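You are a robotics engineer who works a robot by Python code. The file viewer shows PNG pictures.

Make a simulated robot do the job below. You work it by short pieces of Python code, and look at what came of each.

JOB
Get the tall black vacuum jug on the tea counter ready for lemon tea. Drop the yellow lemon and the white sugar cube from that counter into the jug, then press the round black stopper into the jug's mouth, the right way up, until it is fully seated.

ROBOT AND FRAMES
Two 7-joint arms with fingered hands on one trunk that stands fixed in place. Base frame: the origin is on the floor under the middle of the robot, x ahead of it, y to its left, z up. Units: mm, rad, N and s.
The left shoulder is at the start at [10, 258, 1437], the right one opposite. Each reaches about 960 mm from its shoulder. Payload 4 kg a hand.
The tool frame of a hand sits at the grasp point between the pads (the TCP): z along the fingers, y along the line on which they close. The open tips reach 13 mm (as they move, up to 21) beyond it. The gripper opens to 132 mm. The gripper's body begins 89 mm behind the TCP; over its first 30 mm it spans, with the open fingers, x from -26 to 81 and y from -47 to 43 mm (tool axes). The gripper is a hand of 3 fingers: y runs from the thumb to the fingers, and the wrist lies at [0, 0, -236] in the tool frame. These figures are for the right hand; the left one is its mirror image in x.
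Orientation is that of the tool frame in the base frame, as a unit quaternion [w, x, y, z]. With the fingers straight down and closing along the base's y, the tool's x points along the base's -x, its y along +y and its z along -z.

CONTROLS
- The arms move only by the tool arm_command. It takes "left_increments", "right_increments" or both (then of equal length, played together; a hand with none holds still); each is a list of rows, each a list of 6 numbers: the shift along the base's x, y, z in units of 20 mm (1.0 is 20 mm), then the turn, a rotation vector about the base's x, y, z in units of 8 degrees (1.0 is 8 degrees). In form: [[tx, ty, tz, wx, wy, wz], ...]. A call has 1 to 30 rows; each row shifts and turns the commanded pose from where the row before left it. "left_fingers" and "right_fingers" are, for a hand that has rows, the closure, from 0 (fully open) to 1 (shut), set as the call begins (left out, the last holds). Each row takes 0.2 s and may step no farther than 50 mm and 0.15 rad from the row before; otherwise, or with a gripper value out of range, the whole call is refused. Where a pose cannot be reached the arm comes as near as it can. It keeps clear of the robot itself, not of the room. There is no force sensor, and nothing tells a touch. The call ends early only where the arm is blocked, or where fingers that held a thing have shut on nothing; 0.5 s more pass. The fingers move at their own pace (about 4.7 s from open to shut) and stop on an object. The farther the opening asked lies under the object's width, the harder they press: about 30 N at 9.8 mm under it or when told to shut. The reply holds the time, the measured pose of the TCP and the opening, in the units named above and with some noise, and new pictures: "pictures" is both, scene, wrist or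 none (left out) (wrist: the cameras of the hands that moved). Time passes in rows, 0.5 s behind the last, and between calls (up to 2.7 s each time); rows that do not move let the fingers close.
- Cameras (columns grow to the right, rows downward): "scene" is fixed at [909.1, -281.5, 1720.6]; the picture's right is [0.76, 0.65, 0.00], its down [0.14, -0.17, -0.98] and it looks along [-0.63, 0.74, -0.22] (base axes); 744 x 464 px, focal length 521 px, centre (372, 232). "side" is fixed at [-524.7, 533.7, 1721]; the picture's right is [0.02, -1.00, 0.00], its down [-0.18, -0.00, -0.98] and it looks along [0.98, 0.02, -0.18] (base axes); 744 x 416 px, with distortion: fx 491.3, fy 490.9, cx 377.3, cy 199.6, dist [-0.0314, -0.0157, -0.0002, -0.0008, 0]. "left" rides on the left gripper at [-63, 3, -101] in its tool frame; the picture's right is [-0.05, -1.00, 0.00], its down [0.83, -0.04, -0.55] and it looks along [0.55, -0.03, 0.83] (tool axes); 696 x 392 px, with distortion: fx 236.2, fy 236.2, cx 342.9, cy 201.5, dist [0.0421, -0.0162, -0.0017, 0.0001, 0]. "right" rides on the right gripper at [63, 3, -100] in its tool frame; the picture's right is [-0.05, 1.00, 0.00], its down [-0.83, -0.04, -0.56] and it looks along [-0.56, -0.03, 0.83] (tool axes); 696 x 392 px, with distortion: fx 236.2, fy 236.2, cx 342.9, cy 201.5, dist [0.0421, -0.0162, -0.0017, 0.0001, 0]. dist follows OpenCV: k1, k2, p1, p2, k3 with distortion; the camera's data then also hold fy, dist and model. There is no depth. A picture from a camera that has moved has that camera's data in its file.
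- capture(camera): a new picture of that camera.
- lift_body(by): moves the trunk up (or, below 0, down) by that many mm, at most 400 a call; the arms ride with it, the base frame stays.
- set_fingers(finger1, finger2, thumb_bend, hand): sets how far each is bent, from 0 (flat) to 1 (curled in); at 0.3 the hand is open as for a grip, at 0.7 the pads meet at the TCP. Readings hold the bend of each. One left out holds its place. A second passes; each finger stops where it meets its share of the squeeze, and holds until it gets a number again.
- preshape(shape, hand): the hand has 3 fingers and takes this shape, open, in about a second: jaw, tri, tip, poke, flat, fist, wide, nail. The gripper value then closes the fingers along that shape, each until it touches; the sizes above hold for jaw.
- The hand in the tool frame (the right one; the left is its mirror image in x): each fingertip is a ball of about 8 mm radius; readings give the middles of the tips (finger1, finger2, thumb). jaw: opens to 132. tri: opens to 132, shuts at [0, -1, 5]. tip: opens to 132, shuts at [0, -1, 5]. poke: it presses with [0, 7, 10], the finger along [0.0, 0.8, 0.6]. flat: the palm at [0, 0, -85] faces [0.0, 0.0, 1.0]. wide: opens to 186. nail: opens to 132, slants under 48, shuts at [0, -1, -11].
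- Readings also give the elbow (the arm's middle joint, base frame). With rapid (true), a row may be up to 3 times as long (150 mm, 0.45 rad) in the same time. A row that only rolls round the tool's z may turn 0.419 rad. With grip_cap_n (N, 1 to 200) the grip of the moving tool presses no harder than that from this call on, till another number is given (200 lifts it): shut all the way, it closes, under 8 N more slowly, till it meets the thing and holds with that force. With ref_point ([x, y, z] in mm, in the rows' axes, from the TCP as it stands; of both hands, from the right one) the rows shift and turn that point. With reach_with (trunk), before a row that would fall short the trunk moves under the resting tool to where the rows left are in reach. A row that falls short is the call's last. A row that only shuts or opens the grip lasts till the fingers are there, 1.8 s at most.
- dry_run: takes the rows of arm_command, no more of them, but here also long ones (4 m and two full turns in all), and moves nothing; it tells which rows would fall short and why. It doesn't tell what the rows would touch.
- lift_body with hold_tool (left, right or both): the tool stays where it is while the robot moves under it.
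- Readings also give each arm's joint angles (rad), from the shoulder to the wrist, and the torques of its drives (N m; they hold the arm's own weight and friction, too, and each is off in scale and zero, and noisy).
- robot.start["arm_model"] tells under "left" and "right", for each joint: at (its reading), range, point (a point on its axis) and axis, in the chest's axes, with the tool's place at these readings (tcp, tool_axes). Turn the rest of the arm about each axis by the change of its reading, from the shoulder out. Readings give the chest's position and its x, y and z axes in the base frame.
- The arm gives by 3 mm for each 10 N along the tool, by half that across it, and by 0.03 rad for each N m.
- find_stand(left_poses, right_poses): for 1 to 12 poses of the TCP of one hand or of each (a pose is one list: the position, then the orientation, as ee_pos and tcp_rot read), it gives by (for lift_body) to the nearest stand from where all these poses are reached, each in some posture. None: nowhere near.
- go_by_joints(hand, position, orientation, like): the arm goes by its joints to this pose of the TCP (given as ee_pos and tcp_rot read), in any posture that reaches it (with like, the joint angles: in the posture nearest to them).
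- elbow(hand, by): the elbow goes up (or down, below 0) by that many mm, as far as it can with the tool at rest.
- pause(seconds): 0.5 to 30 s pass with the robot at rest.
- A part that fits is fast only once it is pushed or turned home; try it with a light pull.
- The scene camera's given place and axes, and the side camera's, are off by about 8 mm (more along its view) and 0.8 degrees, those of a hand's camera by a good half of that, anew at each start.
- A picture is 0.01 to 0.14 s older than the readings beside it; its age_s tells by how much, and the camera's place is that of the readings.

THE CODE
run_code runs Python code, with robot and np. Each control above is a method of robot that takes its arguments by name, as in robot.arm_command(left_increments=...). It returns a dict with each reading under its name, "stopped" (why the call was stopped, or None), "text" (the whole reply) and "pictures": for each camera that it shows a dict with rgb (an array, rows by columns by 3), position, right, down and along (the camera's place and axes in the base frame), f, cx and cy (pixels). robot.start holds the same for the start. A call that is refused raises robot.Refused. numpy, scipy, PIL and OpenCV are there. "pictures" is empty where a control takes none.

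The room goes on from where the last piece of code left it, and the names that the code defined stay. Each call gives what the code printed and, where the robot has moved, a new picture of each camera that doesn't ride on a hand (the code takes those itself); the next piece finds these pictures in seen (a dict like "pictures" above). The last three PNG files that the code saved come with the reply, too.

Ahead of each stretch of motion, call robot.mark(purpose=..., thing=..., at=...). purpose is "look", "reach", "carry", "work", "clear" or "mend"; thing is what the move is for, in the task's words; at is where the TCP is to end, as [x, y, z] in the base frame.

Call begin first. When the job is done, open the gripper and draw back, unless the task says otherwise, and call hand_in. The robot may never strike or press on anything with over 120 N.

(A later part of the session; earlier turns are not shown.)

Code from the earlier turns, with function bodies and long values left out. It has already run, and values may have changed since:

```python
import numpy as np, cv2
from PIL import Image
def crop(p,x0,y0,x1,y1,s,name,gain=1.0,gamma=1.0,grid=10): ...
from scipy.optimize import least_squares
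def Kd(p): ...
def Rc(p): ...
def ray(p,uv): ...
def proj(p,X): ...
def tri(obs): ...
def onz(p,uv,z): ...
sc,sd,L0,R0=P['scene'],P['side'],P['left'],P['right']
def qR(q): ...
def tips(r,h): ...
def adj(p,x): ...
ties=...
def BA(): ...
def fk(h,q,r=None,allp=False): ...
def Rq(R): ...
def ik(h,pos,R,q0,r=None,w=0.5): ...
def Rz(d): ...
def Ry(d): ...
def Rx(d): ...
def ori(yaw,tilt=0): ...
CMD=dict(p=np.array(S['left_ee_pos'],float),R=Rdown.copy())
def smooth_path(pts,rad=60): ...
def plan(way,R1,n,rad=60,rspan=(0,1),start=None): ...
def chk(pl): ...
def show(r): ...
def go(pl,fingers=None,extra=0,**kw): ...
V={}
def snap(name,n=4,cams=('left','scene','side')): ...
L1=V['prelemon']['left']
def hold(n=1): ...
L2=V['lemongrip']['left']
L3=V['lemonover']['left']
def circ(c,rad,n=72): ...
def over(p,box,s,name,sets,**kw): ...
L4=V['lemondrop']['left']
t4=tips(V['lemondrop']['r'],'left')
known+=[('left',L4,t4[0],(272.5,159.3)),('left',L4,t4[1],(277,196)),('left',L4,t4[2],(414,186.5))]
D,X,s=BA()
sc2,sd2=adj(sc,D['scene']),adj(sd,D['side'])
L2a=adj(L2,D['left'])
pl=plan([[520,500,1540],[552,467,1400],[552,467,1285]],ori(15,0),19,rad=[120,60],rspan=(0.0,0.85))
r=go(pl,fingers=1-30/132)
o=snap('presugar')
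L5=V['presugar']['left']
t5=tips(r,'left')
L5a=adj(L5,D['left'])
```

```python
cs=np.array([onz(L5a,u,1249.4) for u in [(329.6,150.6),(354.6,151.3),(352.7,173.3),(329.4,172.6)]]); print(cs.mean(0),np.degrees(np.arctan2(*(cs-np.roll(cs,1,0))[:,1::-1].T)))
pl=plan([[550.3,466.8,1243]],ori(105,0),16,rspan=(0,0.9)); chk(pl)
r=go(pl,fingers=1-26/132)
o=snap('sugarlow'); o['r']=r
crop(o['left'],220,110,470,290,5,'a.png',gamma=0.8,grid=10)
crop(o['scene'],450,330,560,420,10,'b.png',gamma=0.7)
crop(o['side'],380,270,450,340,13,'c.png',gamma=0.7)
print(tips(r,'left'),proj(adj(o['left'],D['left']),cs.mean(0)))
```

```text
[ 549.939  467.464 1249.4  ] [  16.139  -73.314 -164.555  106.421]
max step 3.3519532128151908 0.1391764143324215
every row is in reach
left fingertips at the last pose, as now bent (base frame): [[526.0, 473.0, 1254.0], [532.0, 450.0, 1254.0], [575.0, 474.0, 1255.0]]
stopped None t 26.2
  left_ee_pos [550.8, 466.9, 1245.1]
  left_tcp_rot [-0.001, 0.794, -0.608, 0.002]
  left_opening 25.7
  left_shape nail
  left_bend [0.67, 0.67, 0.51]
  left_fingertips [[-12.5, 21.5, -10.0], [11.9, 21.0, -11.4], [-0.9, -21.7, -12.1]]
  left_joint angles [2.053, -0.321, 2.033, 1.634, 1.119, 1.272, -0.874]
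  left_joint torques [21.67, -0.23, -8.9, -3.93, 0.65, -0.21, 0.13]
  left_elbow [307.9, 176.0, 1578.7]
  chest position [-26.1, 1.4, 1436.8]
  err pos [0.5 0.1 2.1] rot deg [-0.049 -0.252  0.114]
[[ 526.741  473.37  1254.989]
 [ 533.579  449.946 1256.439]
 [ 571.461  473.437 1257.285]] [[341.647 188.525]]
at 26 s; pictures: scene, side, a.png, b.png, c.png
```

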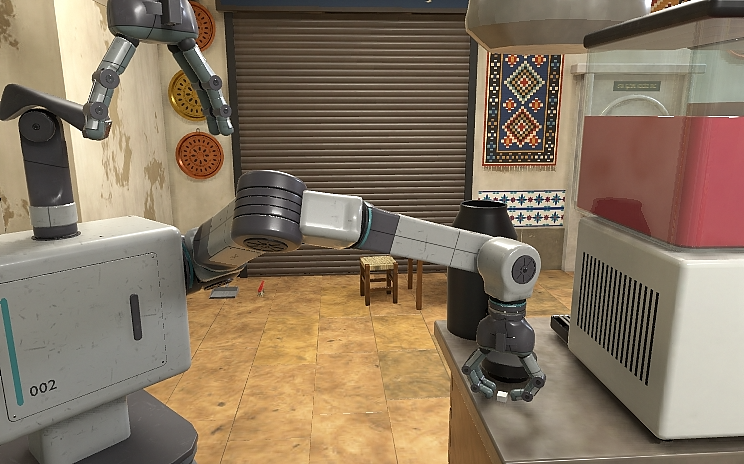

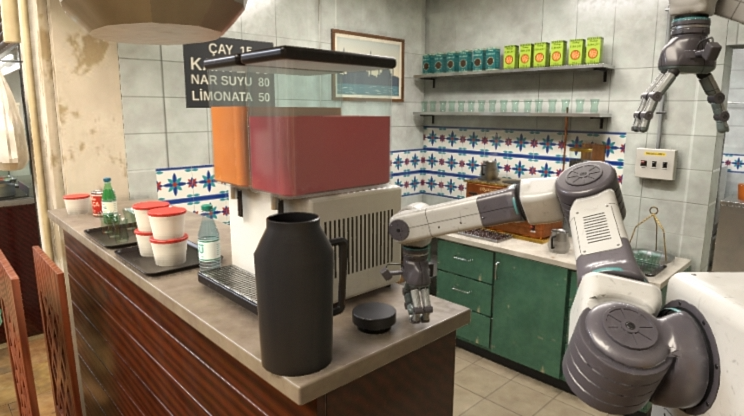

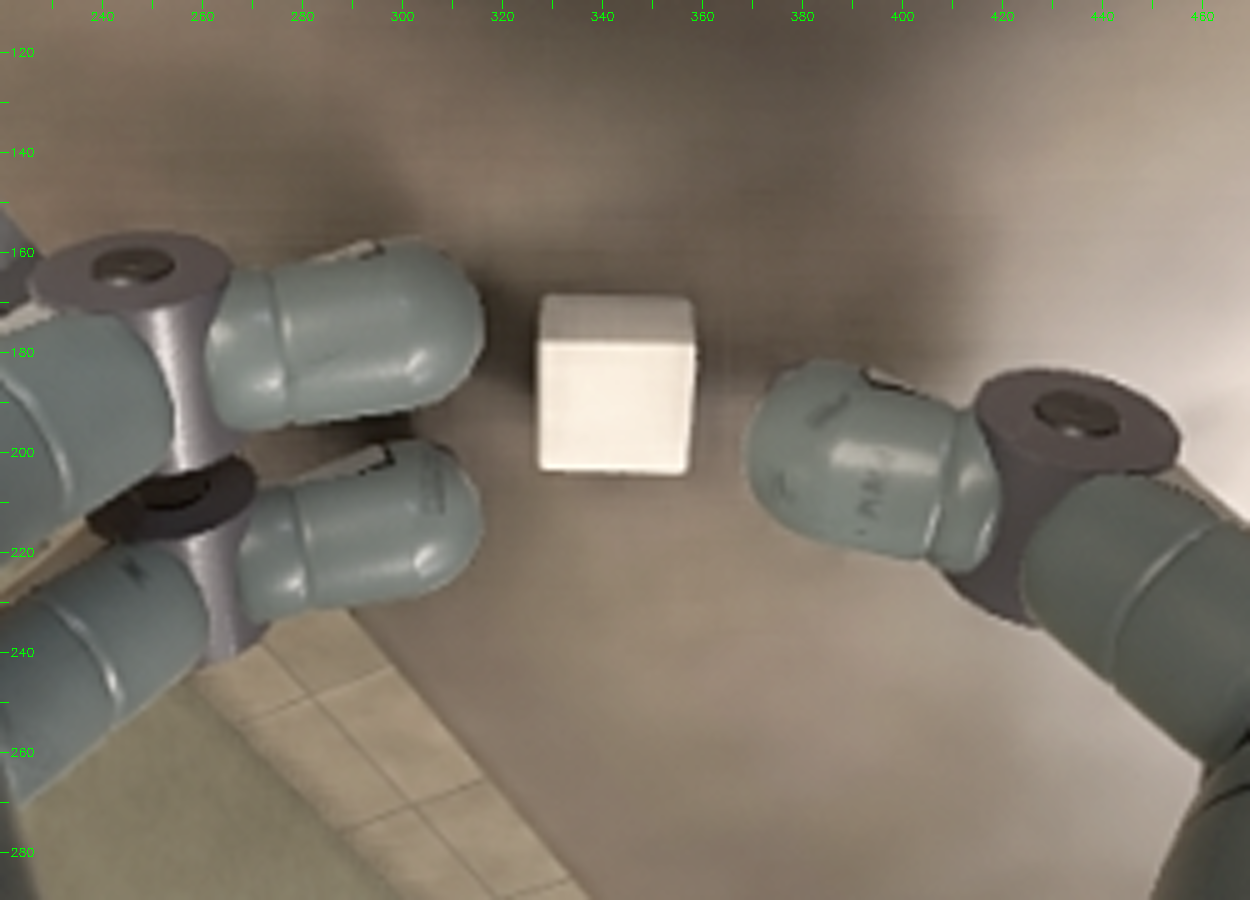

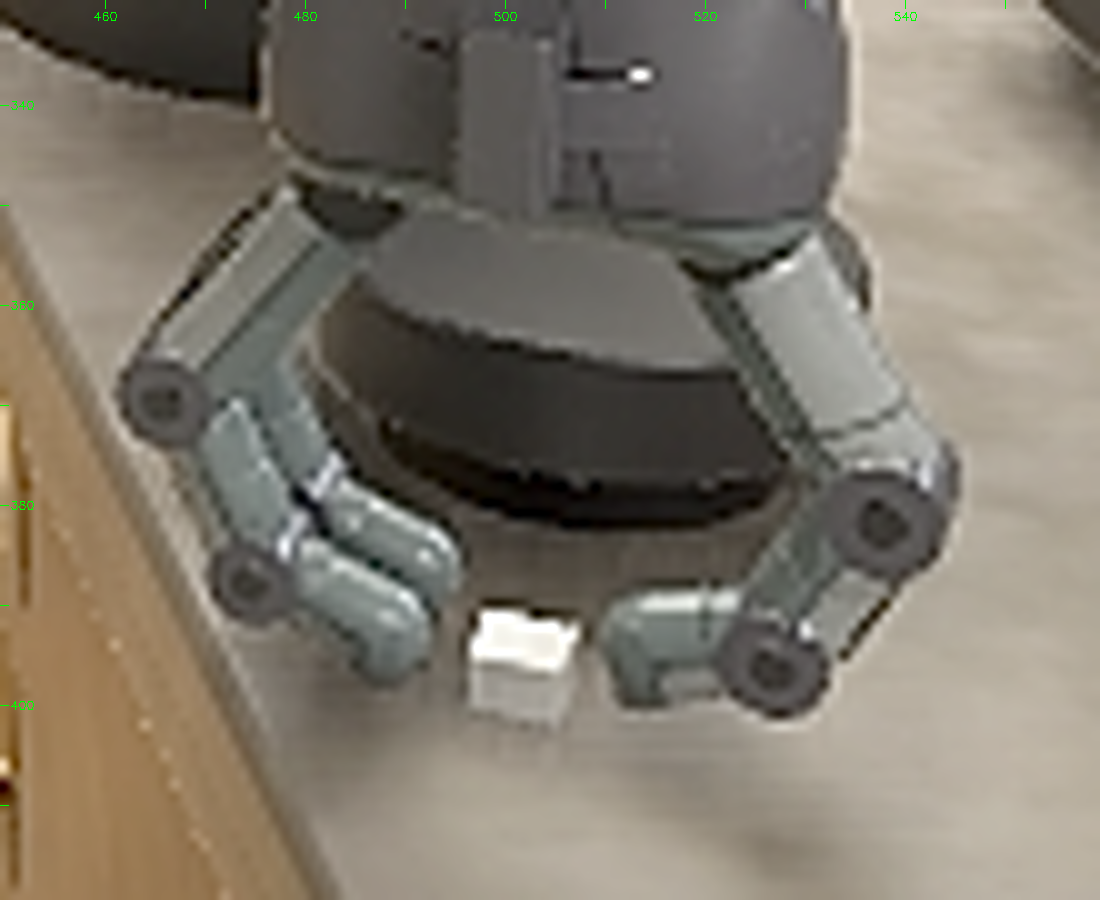

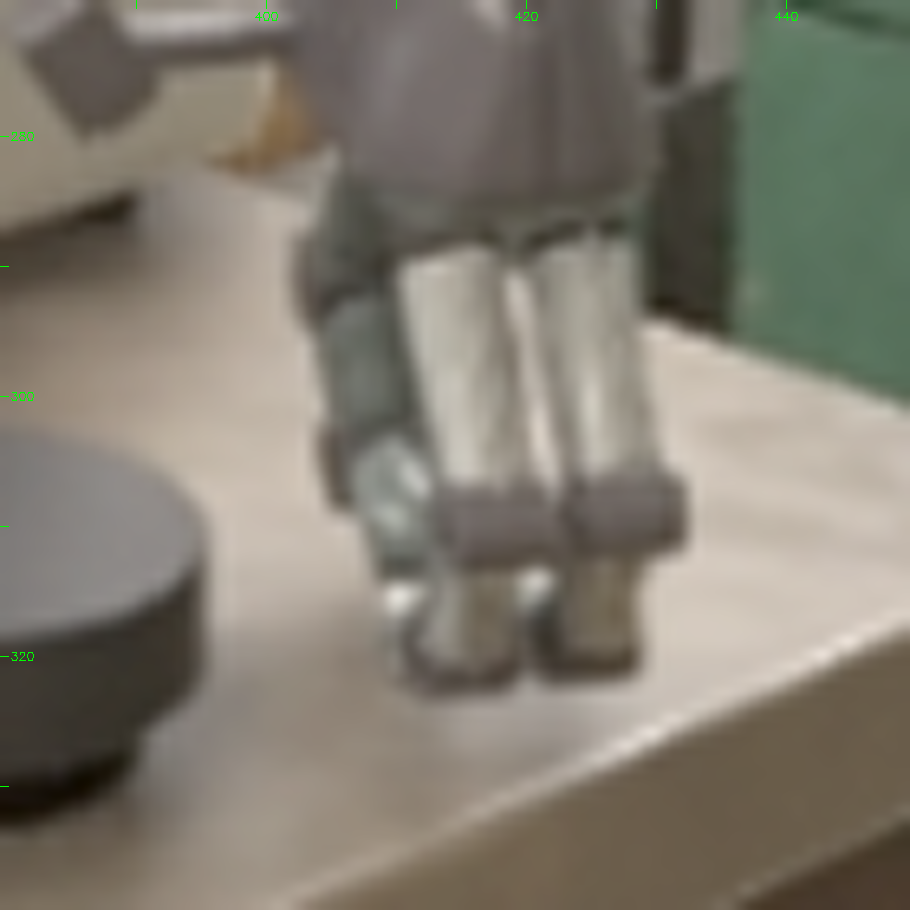

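```python
r=go(plan([CMD['p']+[0.2,-0.3,-8]],CMD['R'],3))
r=go(hold(1),fingers=1.0,grip_cap_n=5)
o=snap('sugargrip'); o['r']=r
crop(o['left'],220,110,470,290,5,'a.png',gamma=0.8,grid=10)
crop(o['scene'],450,330,560,420,10,'b.png',gamma=0.7)
print(tips(r,'left'))
```

```text
stopped None t 27.3
  left_ee_pos [550.4, 467.0, 1236.4]
  left_tcp_rot [-0.002, 0.793, -0.609, 0.001]
  left_opening 25.8
  left_shape nail
  left_bend [0.68, 0.67, 0.51]
  left_fingertips [[-12.0, 21.1, -10.1], [11.9, 21.0, -11.4], [-0.9, -21.7, -12.1]]
  left_joint angles [2.044, -0.319, 2.039, 1.637, 1.127, 1.262, -0.878]
  left_joint torques [19.7, -0.22, -8.08, -3.46, 0.58, -0.29, 0.13]
  left_elbow [311.4, 177.1, 1576.1]
  chest position [-26.6, 1.3, 1436.9]
  err pos [-0.1  0.5  1.4] rot deg [ 0.112 -0.23  -0.046]
stopped None t 28.7
  left_ee_pos [550.8, 466.7, 1235.1]
  left_tcp_rot [-0.002, 0.793, -0.609, 0.001]
  left_opening 12.7
  left_shape nail
  left_bend [0.72, 0.72, 0.55]
  left_fingertips [[-11.6, 13.0, -10.4], [11.9, 13.0, -11.1], [0.3, -15.7, -13.1]]
  left_joint angles [2.042, -0.319, 2.039, 1.635, 1.127, 1.26, -0.878]
  left_joint torques [20.15, -0.68, -8.0, -2.67, 0.57, -0.27, 0.08]
  left_elbow [311.9, 177.6, 1574.8]
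  chest position [-26.4, 1.2, 1436.9]
  err pos [0.3 0.2 0.1] rot deg [ 0.112 -0.23  -0.046]
[[ 535.205  474.532 1245.453]
 [ 541.266  451.827 1246.133]
 [ 565.993  470.436 1248.269]]
at 29 s; pictures: scene, side, a.png, b.png
```

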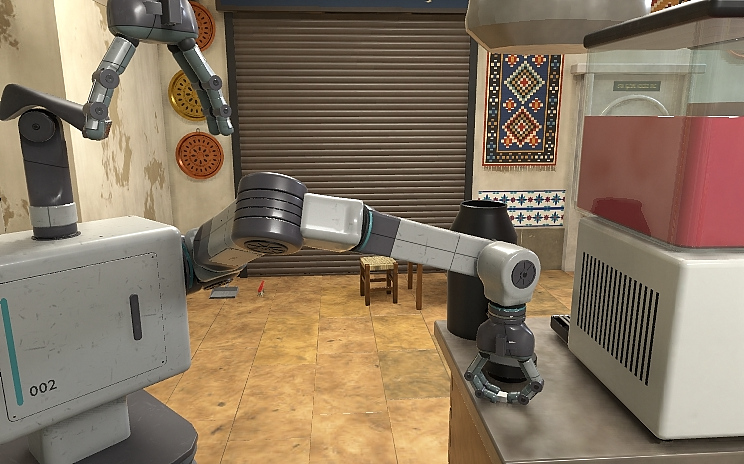

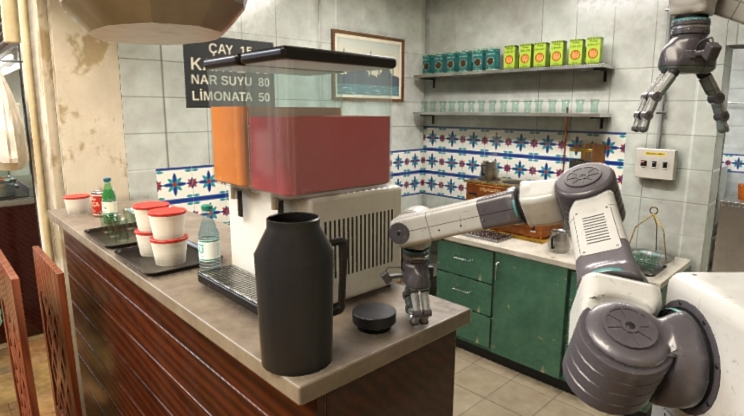

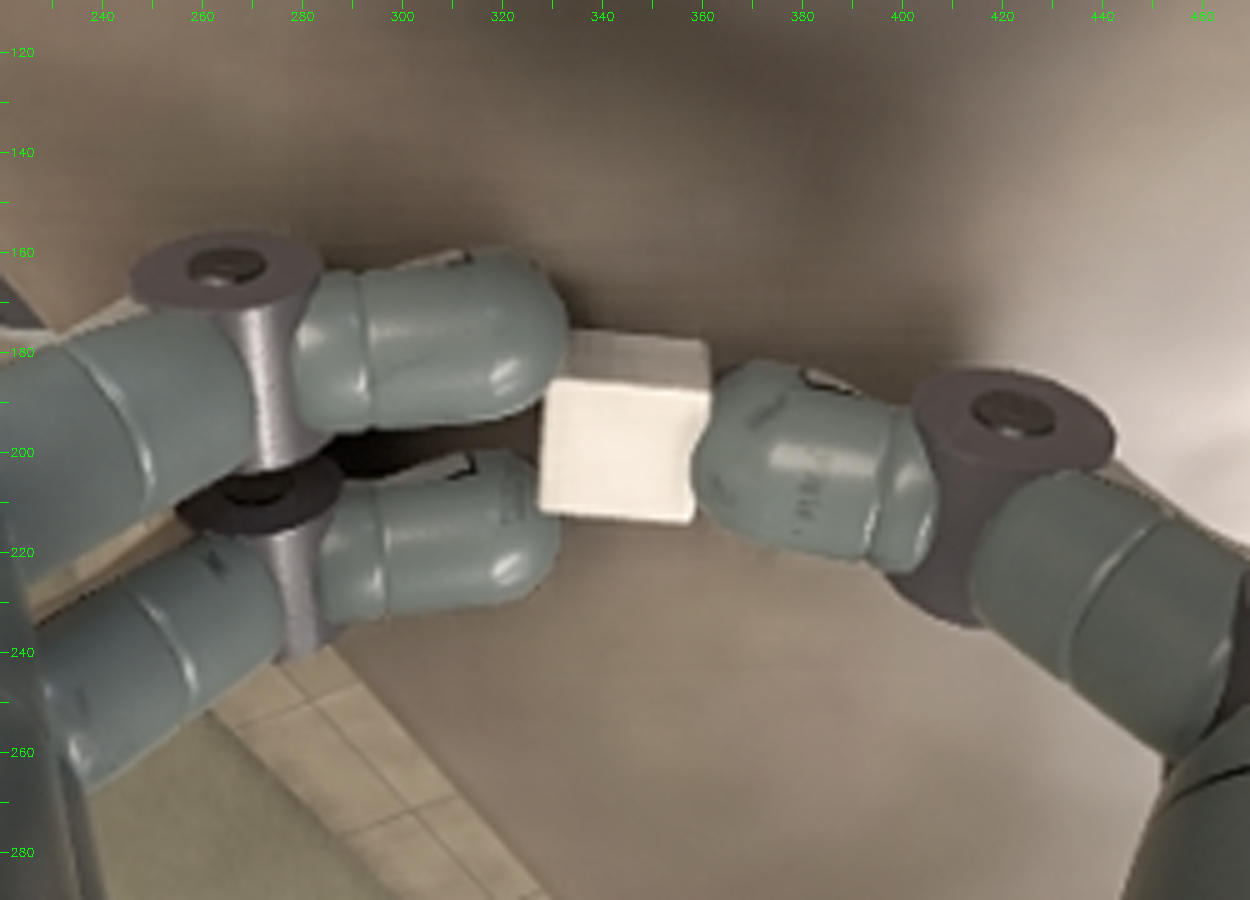

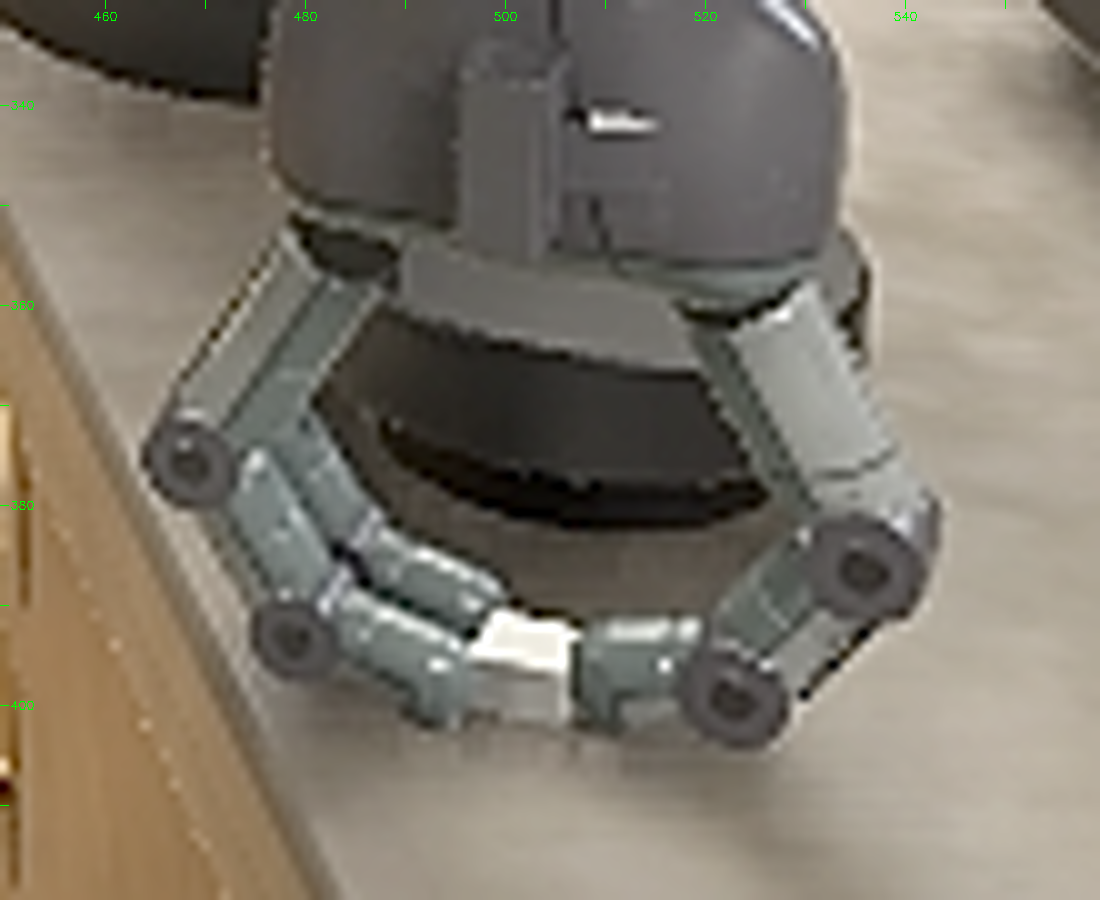

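```python
pl=plan([[550,468,1400],[470,585,1600],[367,707,1538]],ori(100,0),23,rad=[100,100],rspan=(0.2,0.95)); chk(pl); print(pl['ps'].round())
if 'every row is in reach' in robot.dry_run(left_increments=pl['rows'])['text']:
    robot.mark(purpose='carry',thing='white sugar cube',at=[367,707,1538])
    r=go(pl)
    o=snap('sugarover'); o['r']=r
    crop(o['left'],0,0,696,392,2,'a.png',gamma=0.6,grid=20)
    crop(o['scene'],420,100,560,240,7,'b.png',gamma=0.7)
```

```text
max step 30.42354204689908 0.00646247066323109
every row is in reach
left fingertips at the last pose, as now bent (base frame): [[353.0, 718.0, 1549.0], [357.0, 694.0, 1549.0], [384.0, 711.0, 1551.0]]
[[ 550.  466. 1235.]
 [ 550.  467. 1238.]
 [ 550.  467. 1249.]
 [ 550.  467. 1265.]
 [ 550.  467. 1287.]
 [ 550.  467. 1313.]
 [ 549.  469. 1342.]
 [ 546.  474. 1371.]
 [ 541.  481. 1401.]
 [ 535.  490. 1429.]
 [ 527.  502. 1456.]
 [ 517.  516. 1481.]
 [ 508.  530. 1506.]
 [ 497.  545. 1531.]
 [ 485.  563. 1552.]
 [ 469.  583. 1567.]
 [ 451.  607. 1574.]
 [ 432.  630. 1573.]
 [ 414.  652. 1566.]
 [ 398.  670. 1557.]
 [ 385.  686. 1549.]
 [ 375.  697. 1543.]
 [ 369.  705. 1539.]
 [ 367.  707. 1538.]]
stopped None t 33.8
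  left_ee_pos [369.6, 707.5, 1536.7]
  left_tcp_rot [0.0, 0.765, -0.644, 0.001]
  left_opening 11.8
  left_shape nail
  left_bend [0.72, 0.72, 0.55]
  left_fingertips [[-11.6, 13.0, -10.4], [11.9, 13.0, -11.1], [-0.8, -16.4, -12.5]]
  left_joint angles [2.461, 0.223, 1.607, 1.093, 0.688, 1.745, -1.21]
  left_joint torques [14.56, -9.67, -5.87, -5.71, 0.74, -0.2, 0.08]
  left_elbow [216.9, 363.7, 1687.8]
  chest position [-27.3, 3.5, 1434.4]
  err pos [ 2.6  0.5 -1.3] rot deg [-0.074 -0.088 -0.183]
at 34 s; pictures: scene, side, a.png, b.png
```

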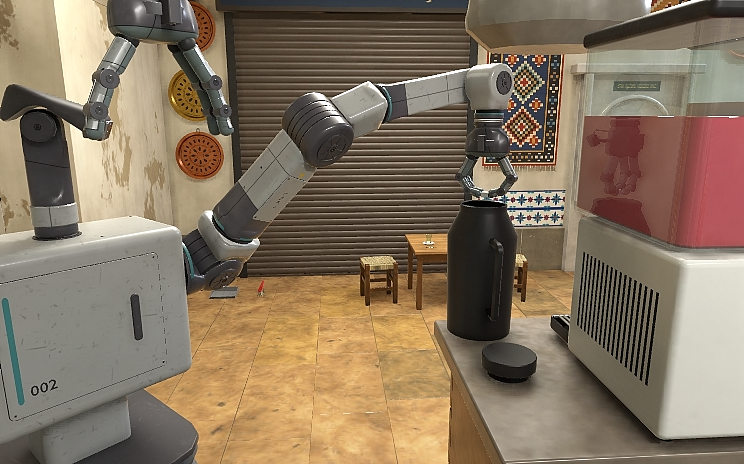

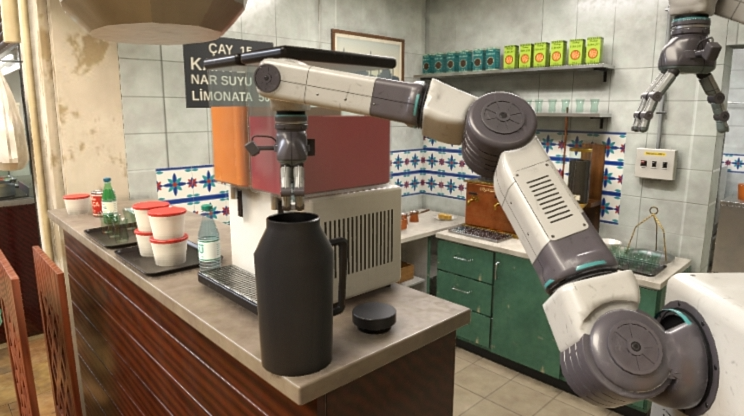

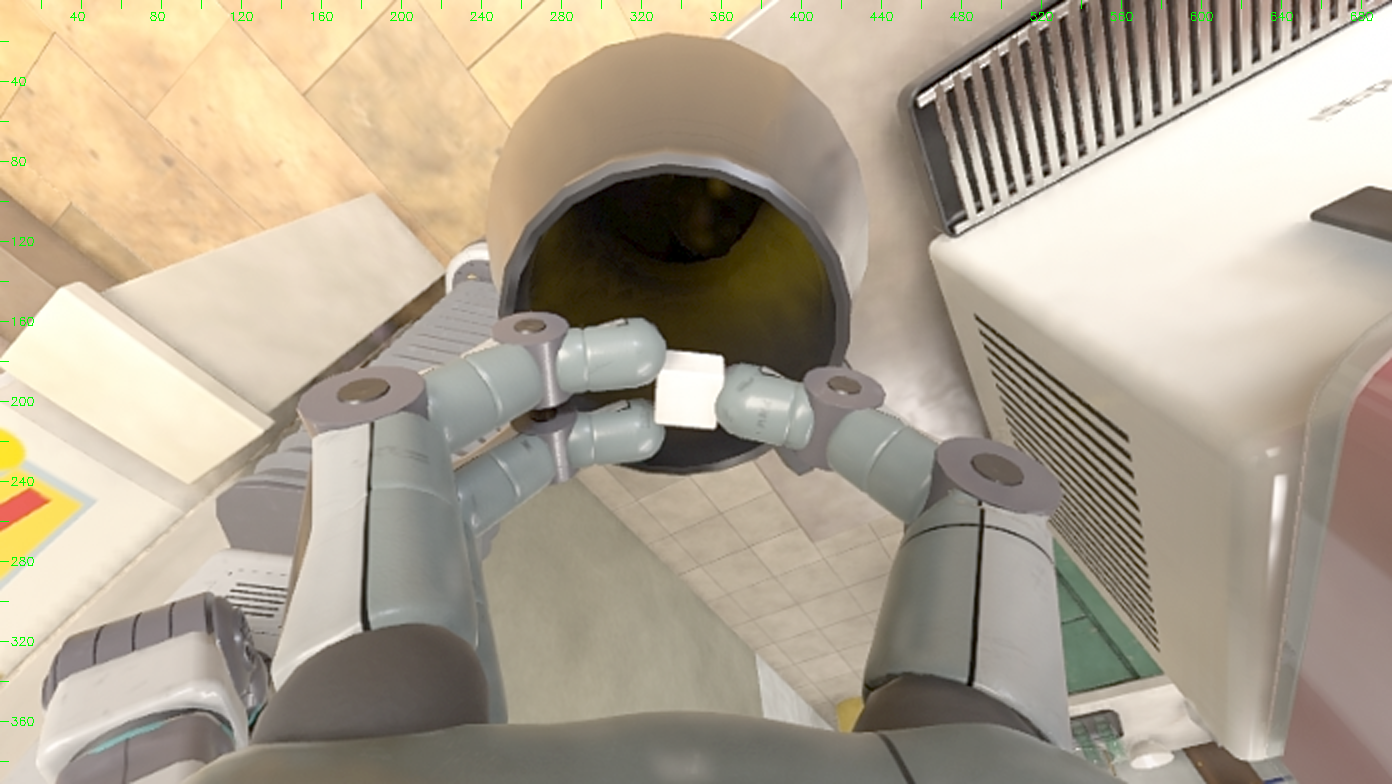

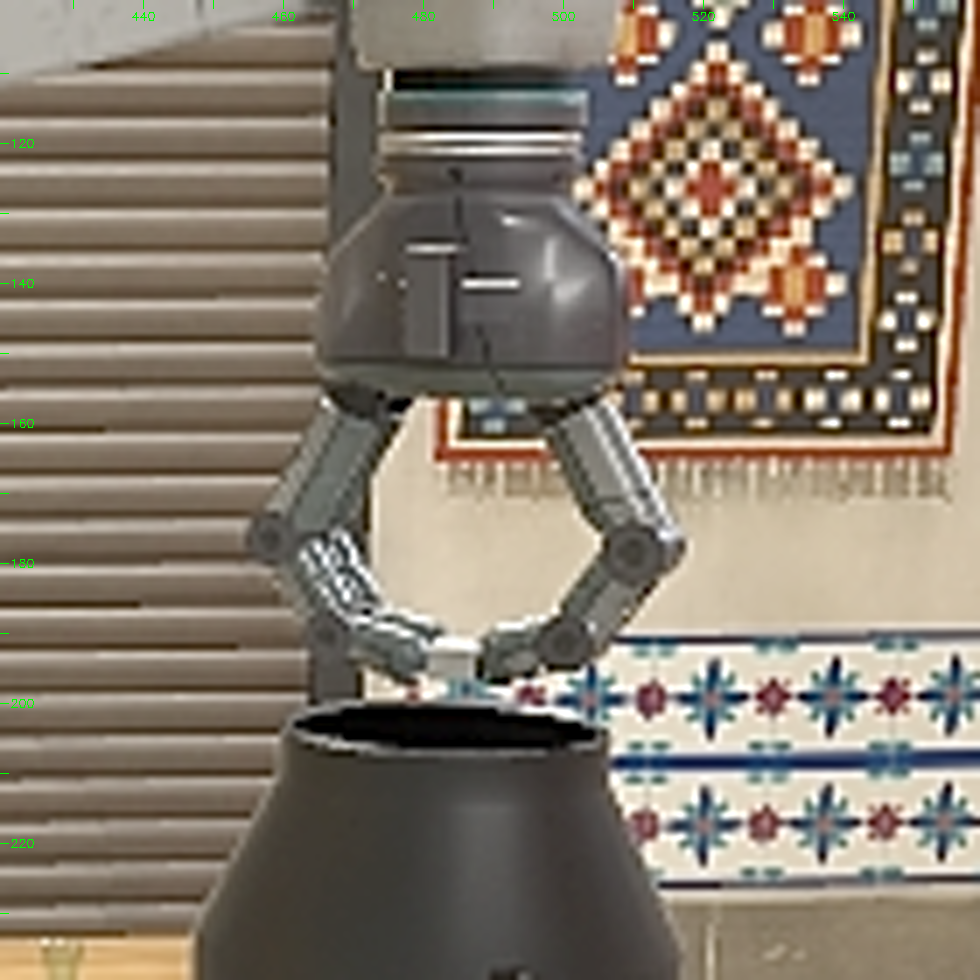

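```python
r=go(hold(1),fingers=1-34/132,grip_cap_n=25)
o=snap('sugardrop',n=8); o['r']=r
crop(o['left'],230,60,450,250,5,'a.png',gamma=0.45)
crop(o['scene'],420,100,560,240,7,'b.png',gamma=0.7)
crop(o['scene'],470,330,550,392,14,'c.png',gamma=0.45,grid=5)
```

```text
stopped None t 35.3
  left_ee_pos [369.3, 707.6, 1536.5]
  left_tcp_rot [0.0, 0.765, -0.644, 0.001]
  left_opening 32.4
  left_shape nail
  left_bend [0.64, 0.64, 0.47]
  left_fingertips [[-12.5, 25.4, -11.1], [12.1, 24.7, -11.1], [-0.5, -26.0, -11.9]]
  left_joint angles [2.461, 0.223, 1.607, 1.094, 0.688, 1.745, -1.211]
  left_joint torques [14.64, -9.69, -5.61, -5.85, 0.74, -0.25, 0.09]
  left_elbow [216.9, 363.7, 1687.8]
  chest position [-27.3, 3.8, 1434.4]
  err pos [ 2.3  0.6 -1.5] rot deg [-0.074 -0.088 -0.183]
at 35 s; pictures: scene, side, a.png, b.png, c.png
```

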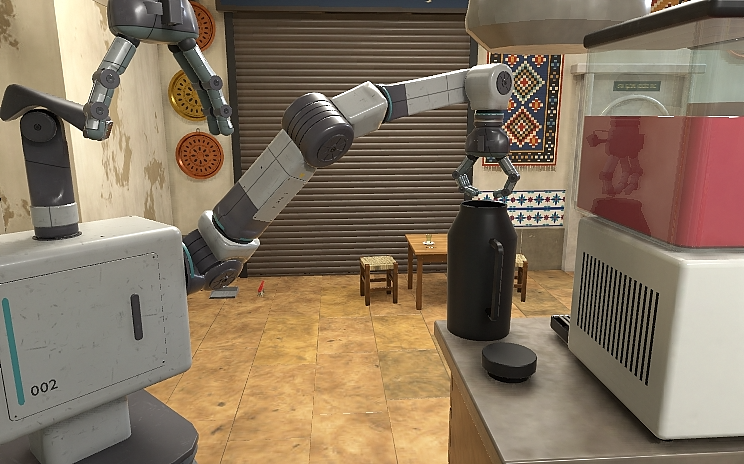

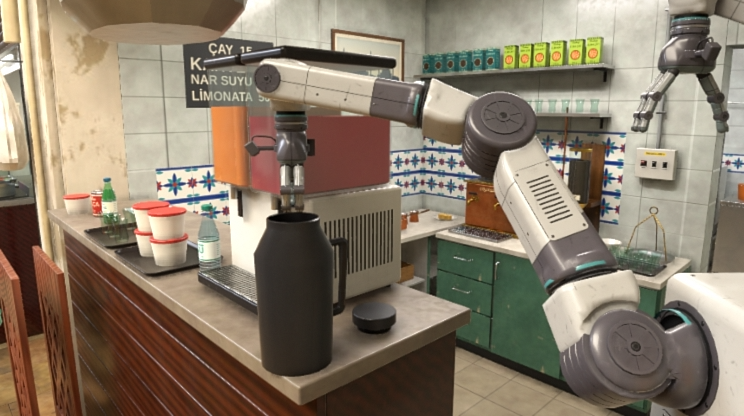

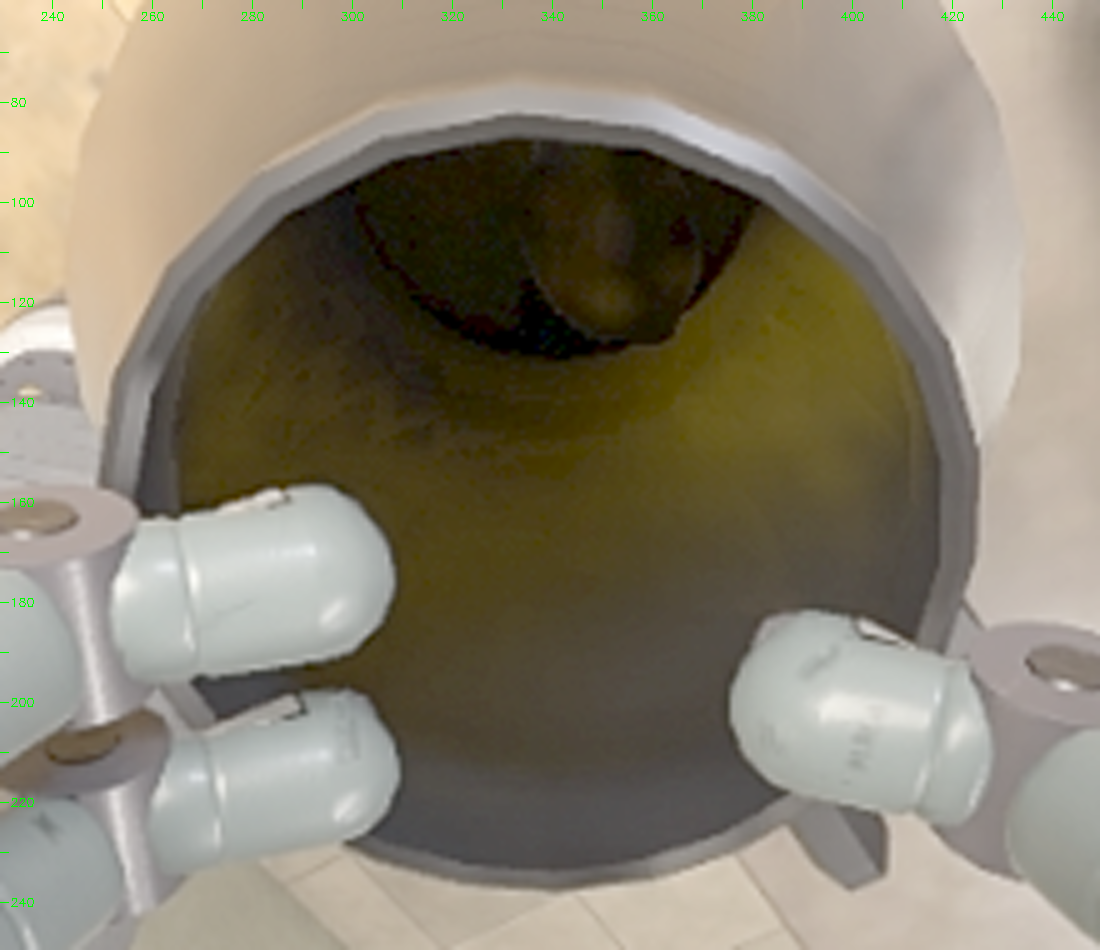

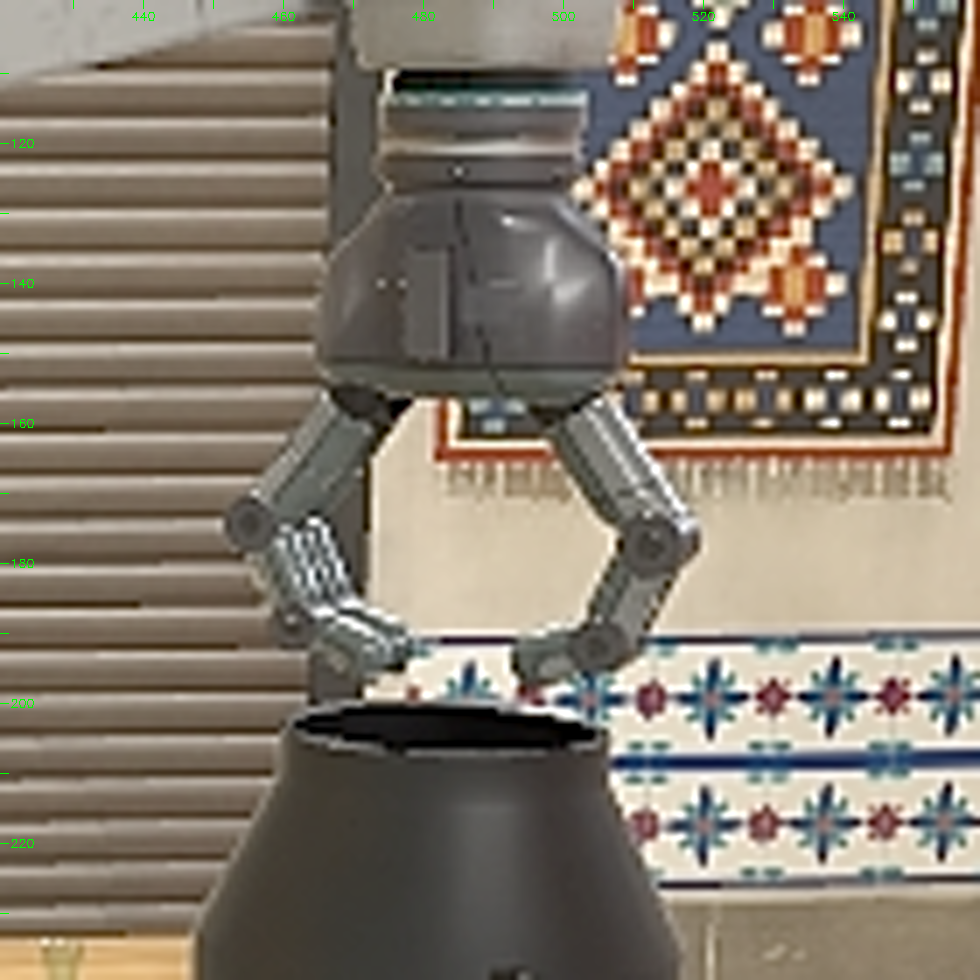

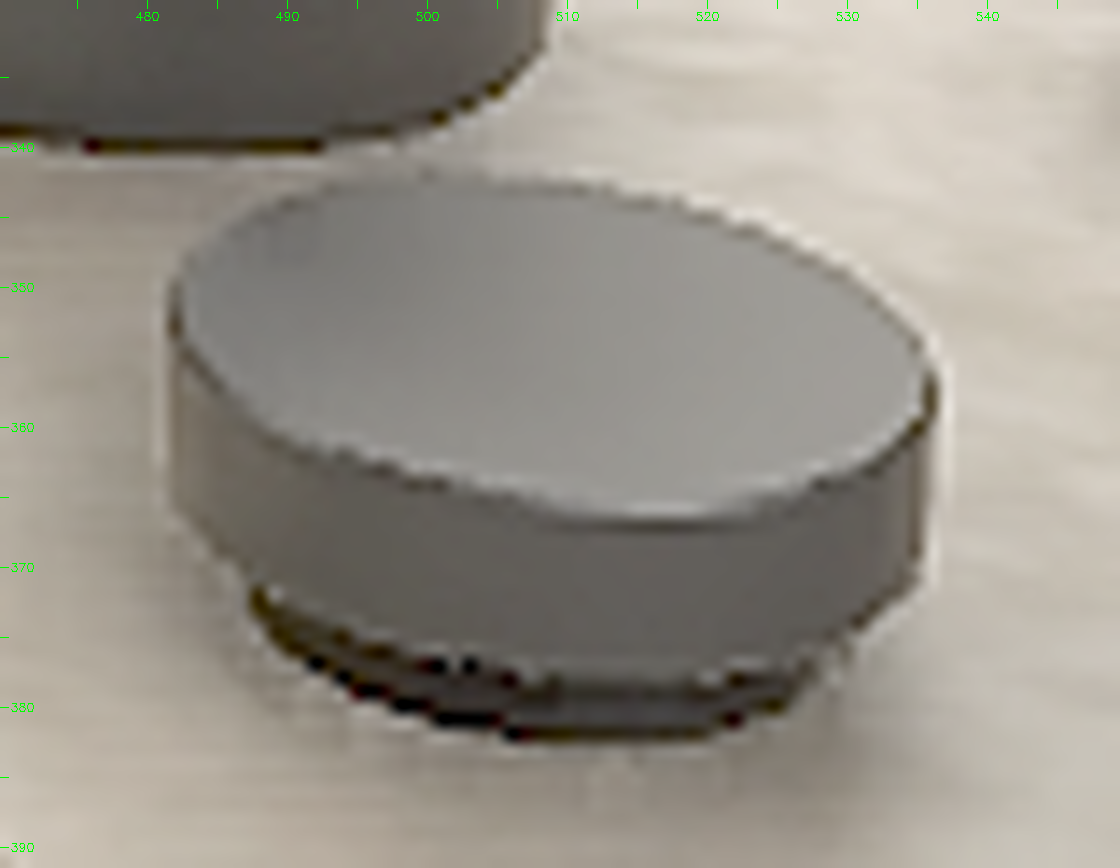

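```python
a=V['sugarover']['left']['rgb'][75:140,295:390].astype(float); b=V['sugardrop']['left']['rgb'][75:140,295:390].astype(float)
ab=np.concatenate([a,b],1); ab=cv2.GaussianBlur(ab,(0,0),0.8)
Image.fromarray(cv2.resize(np.clip(ab*22,0,255).astype(np.uint8),None,fx=7,fy=7,interpolation=cv2.INTER_CUBIC)).save('a.png')
L7=V['sugardrop']['left']
rim7=[(286,102.5),(310,91.5),(333,87),(359,89.5),(382,99.3),(401,116),(413,137),(418,153),(417.5,171),(413,186),(259.5,143),(270,119),(257,160),(340,233.7),(320,232),(360,231),(377,223.5)]
rim4=[(341,83.5),(363,85.5),(385,94),(404,109.5),(417,130),(317,88),(295,97),(276,114),(266,135),(320,223.5),(346,228),(364,226),(383,219),(398,208)]
def fitc(obs,x0,fixz=None):
    def f(x):
        z=x[2] if fixz is None else fixz
        return np.array([np.linalg.norm(onz(p,u,z)[:2]-x[:2])-x[3] for p,us in obs for u in us]+[1e-4*(x[2]-x0[2])])
    s=least_squares(f,x0); return s.x,np.std(s.fun)
La=lambda p:adj(p,D['left'])
print(fitc([(La(L7),rim7)],[367,707,1524,44],1524),fitc([(La(L4),rim4)],[367,707,1524,44],1524),fitc([(La(L4),rim4),(La(L7),rim7)],[367,707,1524,44]))
st5=[(62,129),(76.5,107),(103,96),(140,96),(180,109),(212,128),(238,155),(60,152),(69.5,180),(85,202),(109,222)]
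print(fitc([(La(L5),st5)],[517,559,1275,49],1275.5))
c=X['stoptop'].copy()
def stop_sets(c): return [(circ(c,48.5),(255,0,0)),(circ(c-[0,0,24],48.5),(0,255,0)),(circ(c-[0,0,39],40),(0,255,255))]
over(adj(o['scene'],D['scene']),(470,330,550,392),14,'b.png',stop_sets(c),gamma=0.5)
over(adj(o['side'],D['side']),(340,290,410,345),15,'c.png',stop_sets(c),gamma=0.5)
```

```text
(array([ 368.67,  706.93, 1524.  ,   45.74]), np.float64(0.2405210265609642)) (array([ 366.823,  708.255, 1524.   ,   45.102]), np.float64(0.5087527738014413)) (array([ 368.368,  709.69 , 1528.762,   43.674]), np.float64(0.48588938225258804))
(array([ 513.094,  559.31 , 1275.   ,   50.344]), np.float64(0.29073265248698926))
at 35 s; pictures: a.png, b.png, c.png
```

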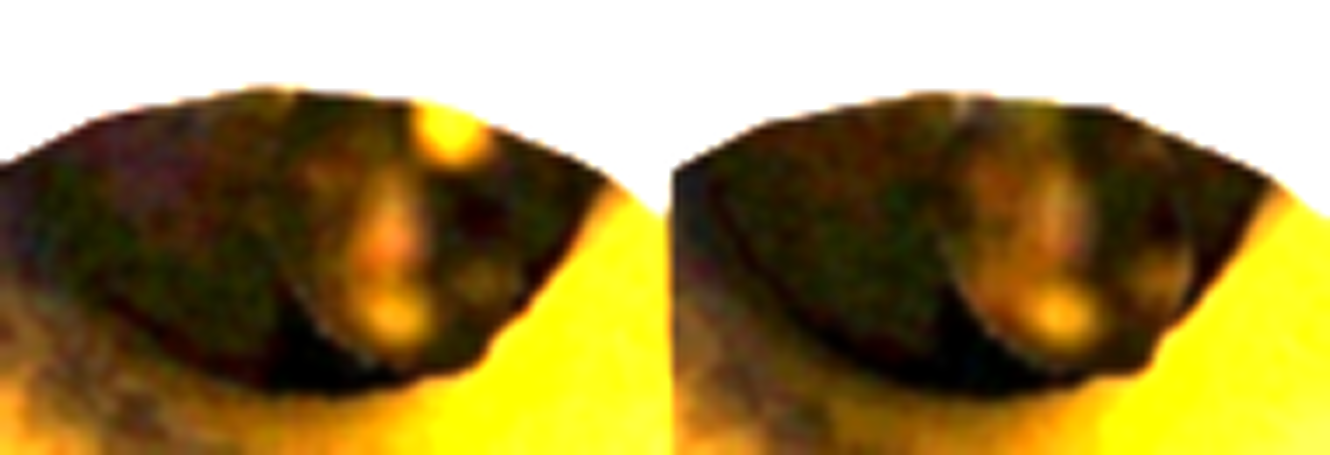

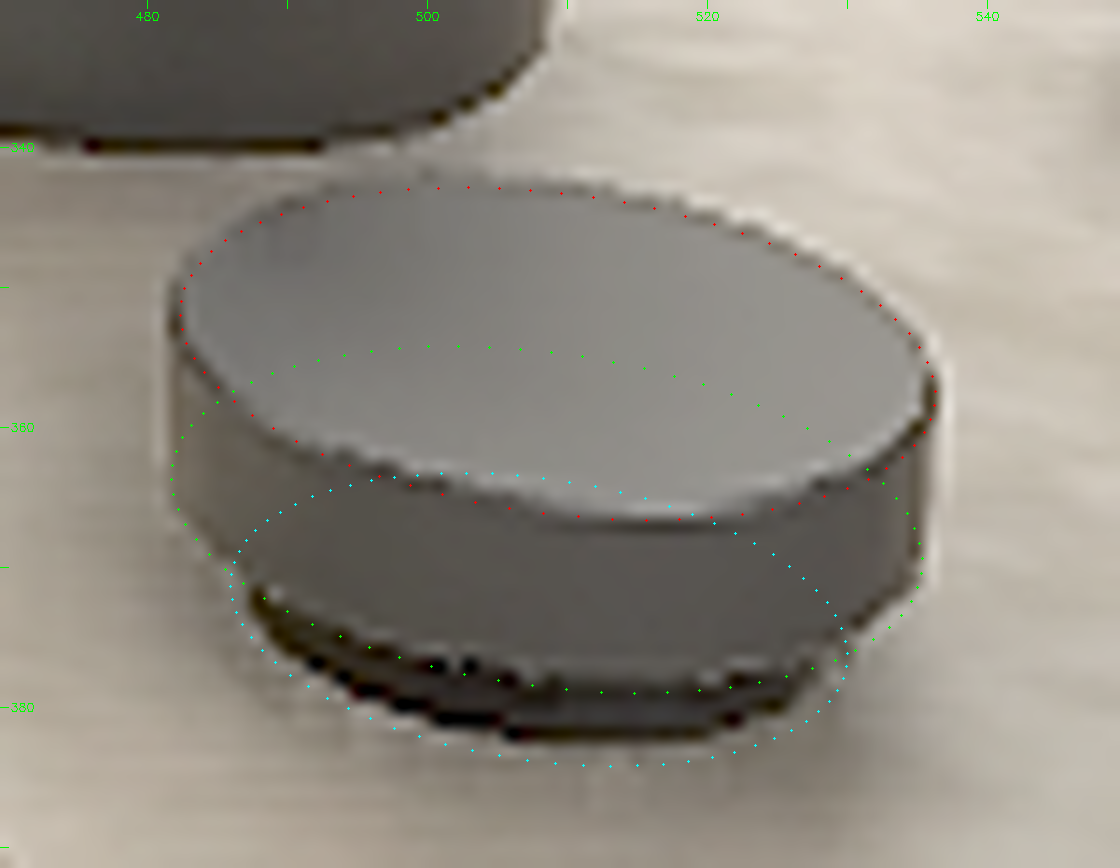

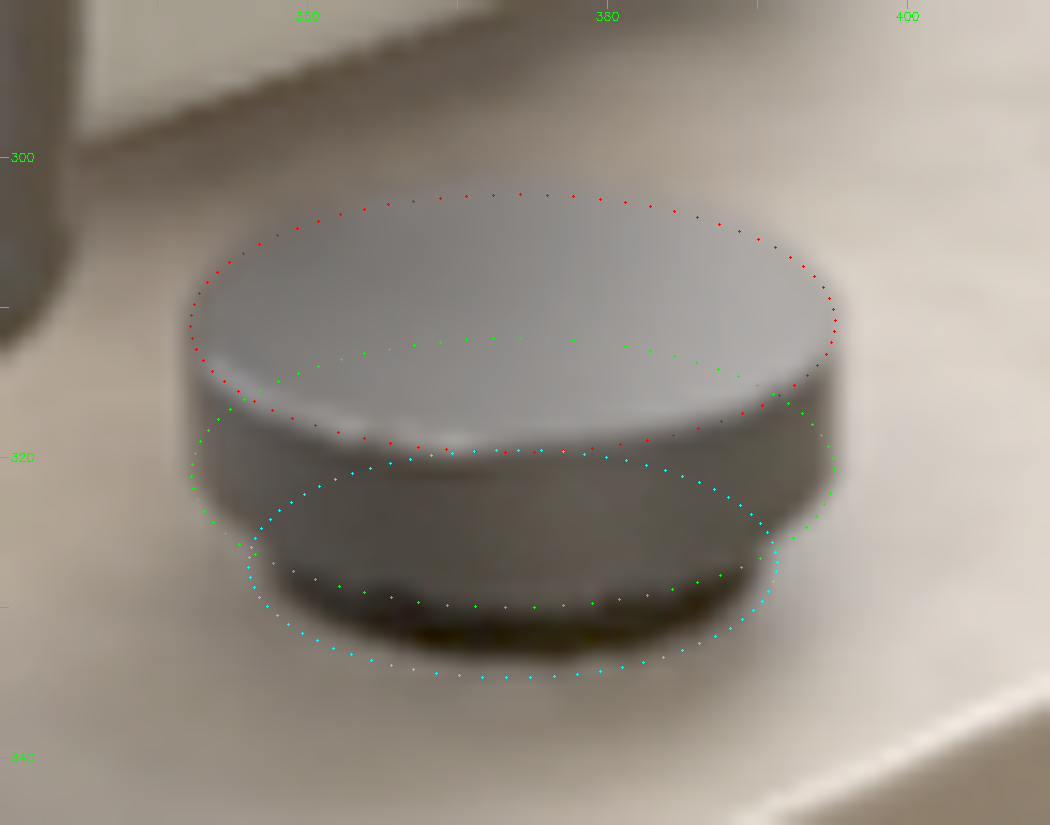

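```python
robot.mark(purpose='clear',thing='vacuum jug',at=[388,650,1568])
r=go(plan([[388,650,1568]],ori(100,0),5))
robot.mark(purpose='reach',thing='round black stopper',at=[516,559,1270])
r=robot.preshape(shape='jaw',hand='left'); show(r)
o=snap('inside',n=12,cams=('left',)); o['r']=r
u=proj(La(o['left']),[368,707,1524])[0].astype(int); print(u)
b=o['left']['rgb'][max(0,u[1]-85):u[1]+75,u[0]-90:u[0]+90].astype(float)
Image.fromarray(cv2.resize(np.clip((b/255)**0.6*900,0,255).astype(np.uint8),None,fx=6,fy=6,interpolation=cv2.INTER_CUBIC)).save('a.png')
pl=plan([[510,555,1545],[516,559,1400],[516,559,1308]],ori(100,0),15,rad=[90,40]); chk(pl); print(pl['ps'].round())
# clearance of hand points from jug
hp=np.array([[x,y,z] for x in(-28,28) for y,z in [(82,13),(75,-40),(-84,13),(47,-120),(-47,-120)]]+[[-85,y,z] for y in(-25,25) for z in(-85,-125)])
def jugclear(P_):
    rr=np.linalg.norm(P_[:,:2]-[368,707],axis=1); rad=np.interp(P_[:,2],[1238,1455,1510,1524],[73,73,49,49])
    return np.hypot(np.maximum(rr-rad,0),np.maximum(P_[:,2]-1524,0)).min()
hd=tri([(sc2,(501,248)),(sd2,(344,241))]); print('handle',hd)
print([(round(jugclear(hp@R.T+p)),round(np.linalg.norm(np.c_[(hp@R.T+p)[:,:2]-hd[0][:2],np.maximum(0,(hp@R.T+p)[:,2]-hd[0][2])],axis=1).min())) for p,R in zip(pl['ps'],pl['Rs'])])
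```

```text
stopped None t 36.7
  left_ee_pos [389.6, 651.0, 1567.4]
  left_tcp_rot [0.0, 0.765, -0.644, 0.0]
  left_opening 32.4
  left_shape nail
  left_bend [0.64, 0.64, 0.47]
  left_fingertips [[-12.5, 25.4, -11.1], [12.1, 24.7, -11.1], [-0.5, -26.0, -11.9]]
  left_joint angles [2.47, 0.094, 1.611, 1.152, 0.689, 1.798, -1.162]
  left_joint torques [15.15, -7.42, -5.67, -5.97, 0.73, -0.16, 0.14]
  left_elbow [219.6, 321.8, 1699.7]
  chest position [-27.2, 3.2, 1434.4]
  err pos [ 1.6  1.  -0.6] rot deg [ 0.     0.    -0.183]
stopped None t 37.6
  left_ee_pos [389.7, 651.4, 1567.2]
  left_tcp_rot [0.0, 0.765, -0.644, 0.0]
  left_opening 130.4
  left_shape jaw
  left_bend [0.32, 0.32, 0.31]
  left_fingertips [[-12.9, 70.9, 5.8], [12.1, 71.2, 6.2], [-0.3, -74.4, 5.1]]
  left_joint angles [2.47, 0.094, 1.611, 1.152, 0.689, 1.798, -1.162]
  left_joint torques [15.39, -7.45, -5.74, -5.91, 0.71, -0.23, 0.05]
  left_elbow [219.2, 323.2, 1696.6]
  chest position [-27.2, 3.4, 1434.4]
  err pos [ 1.7  1.4 -0.8] rot deg [ 0.     0.    -0.183]
[327  49]
max step 31.59698619785192 0.0
every row is in reach
left fingertips at the last pose, as now bent (base frame): [[445.0, 560.0, 1302.0], [449.0, 536.0, 1302.0], [590.0, 573.0, 1303.0]]
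[[ 388.  650. 1568.]
 [ 392.  647. 1567.]
 [ 405.  637. 1565.]
 [ 424.  622. 1561.]
 [ 447.  604. 1557.]
 [ 471.  586. 1549.]
 [ 493.  569. 1534.]
 [ 509.  558. 1509.]
 [ 513.  557. 1478.]
 [ 514.  558. 1446.]
 [ 515.  558. 1415.]
 [ 516.  559. 1383.]
 [ 516.  559. 1353.]
 [ 516.  559. 1329.]
 [ 516.  559. 1313.]
 [ 516.  559. 1308.]]
handle (array([ 457.56 ,  620.249, 1457.044]), [1.8, 1.8])
[(43, 101), (41, 101), (38, 101), (37, 106), (45, 113), (61, 109), (82, 89), (91, 71), (80, 59), (76, 57), (75, 50), (61, 28), (55, 26), (55, 26), (55, 26), (55, 26)]
at 38 s; pictures: scene, side, a.png
```

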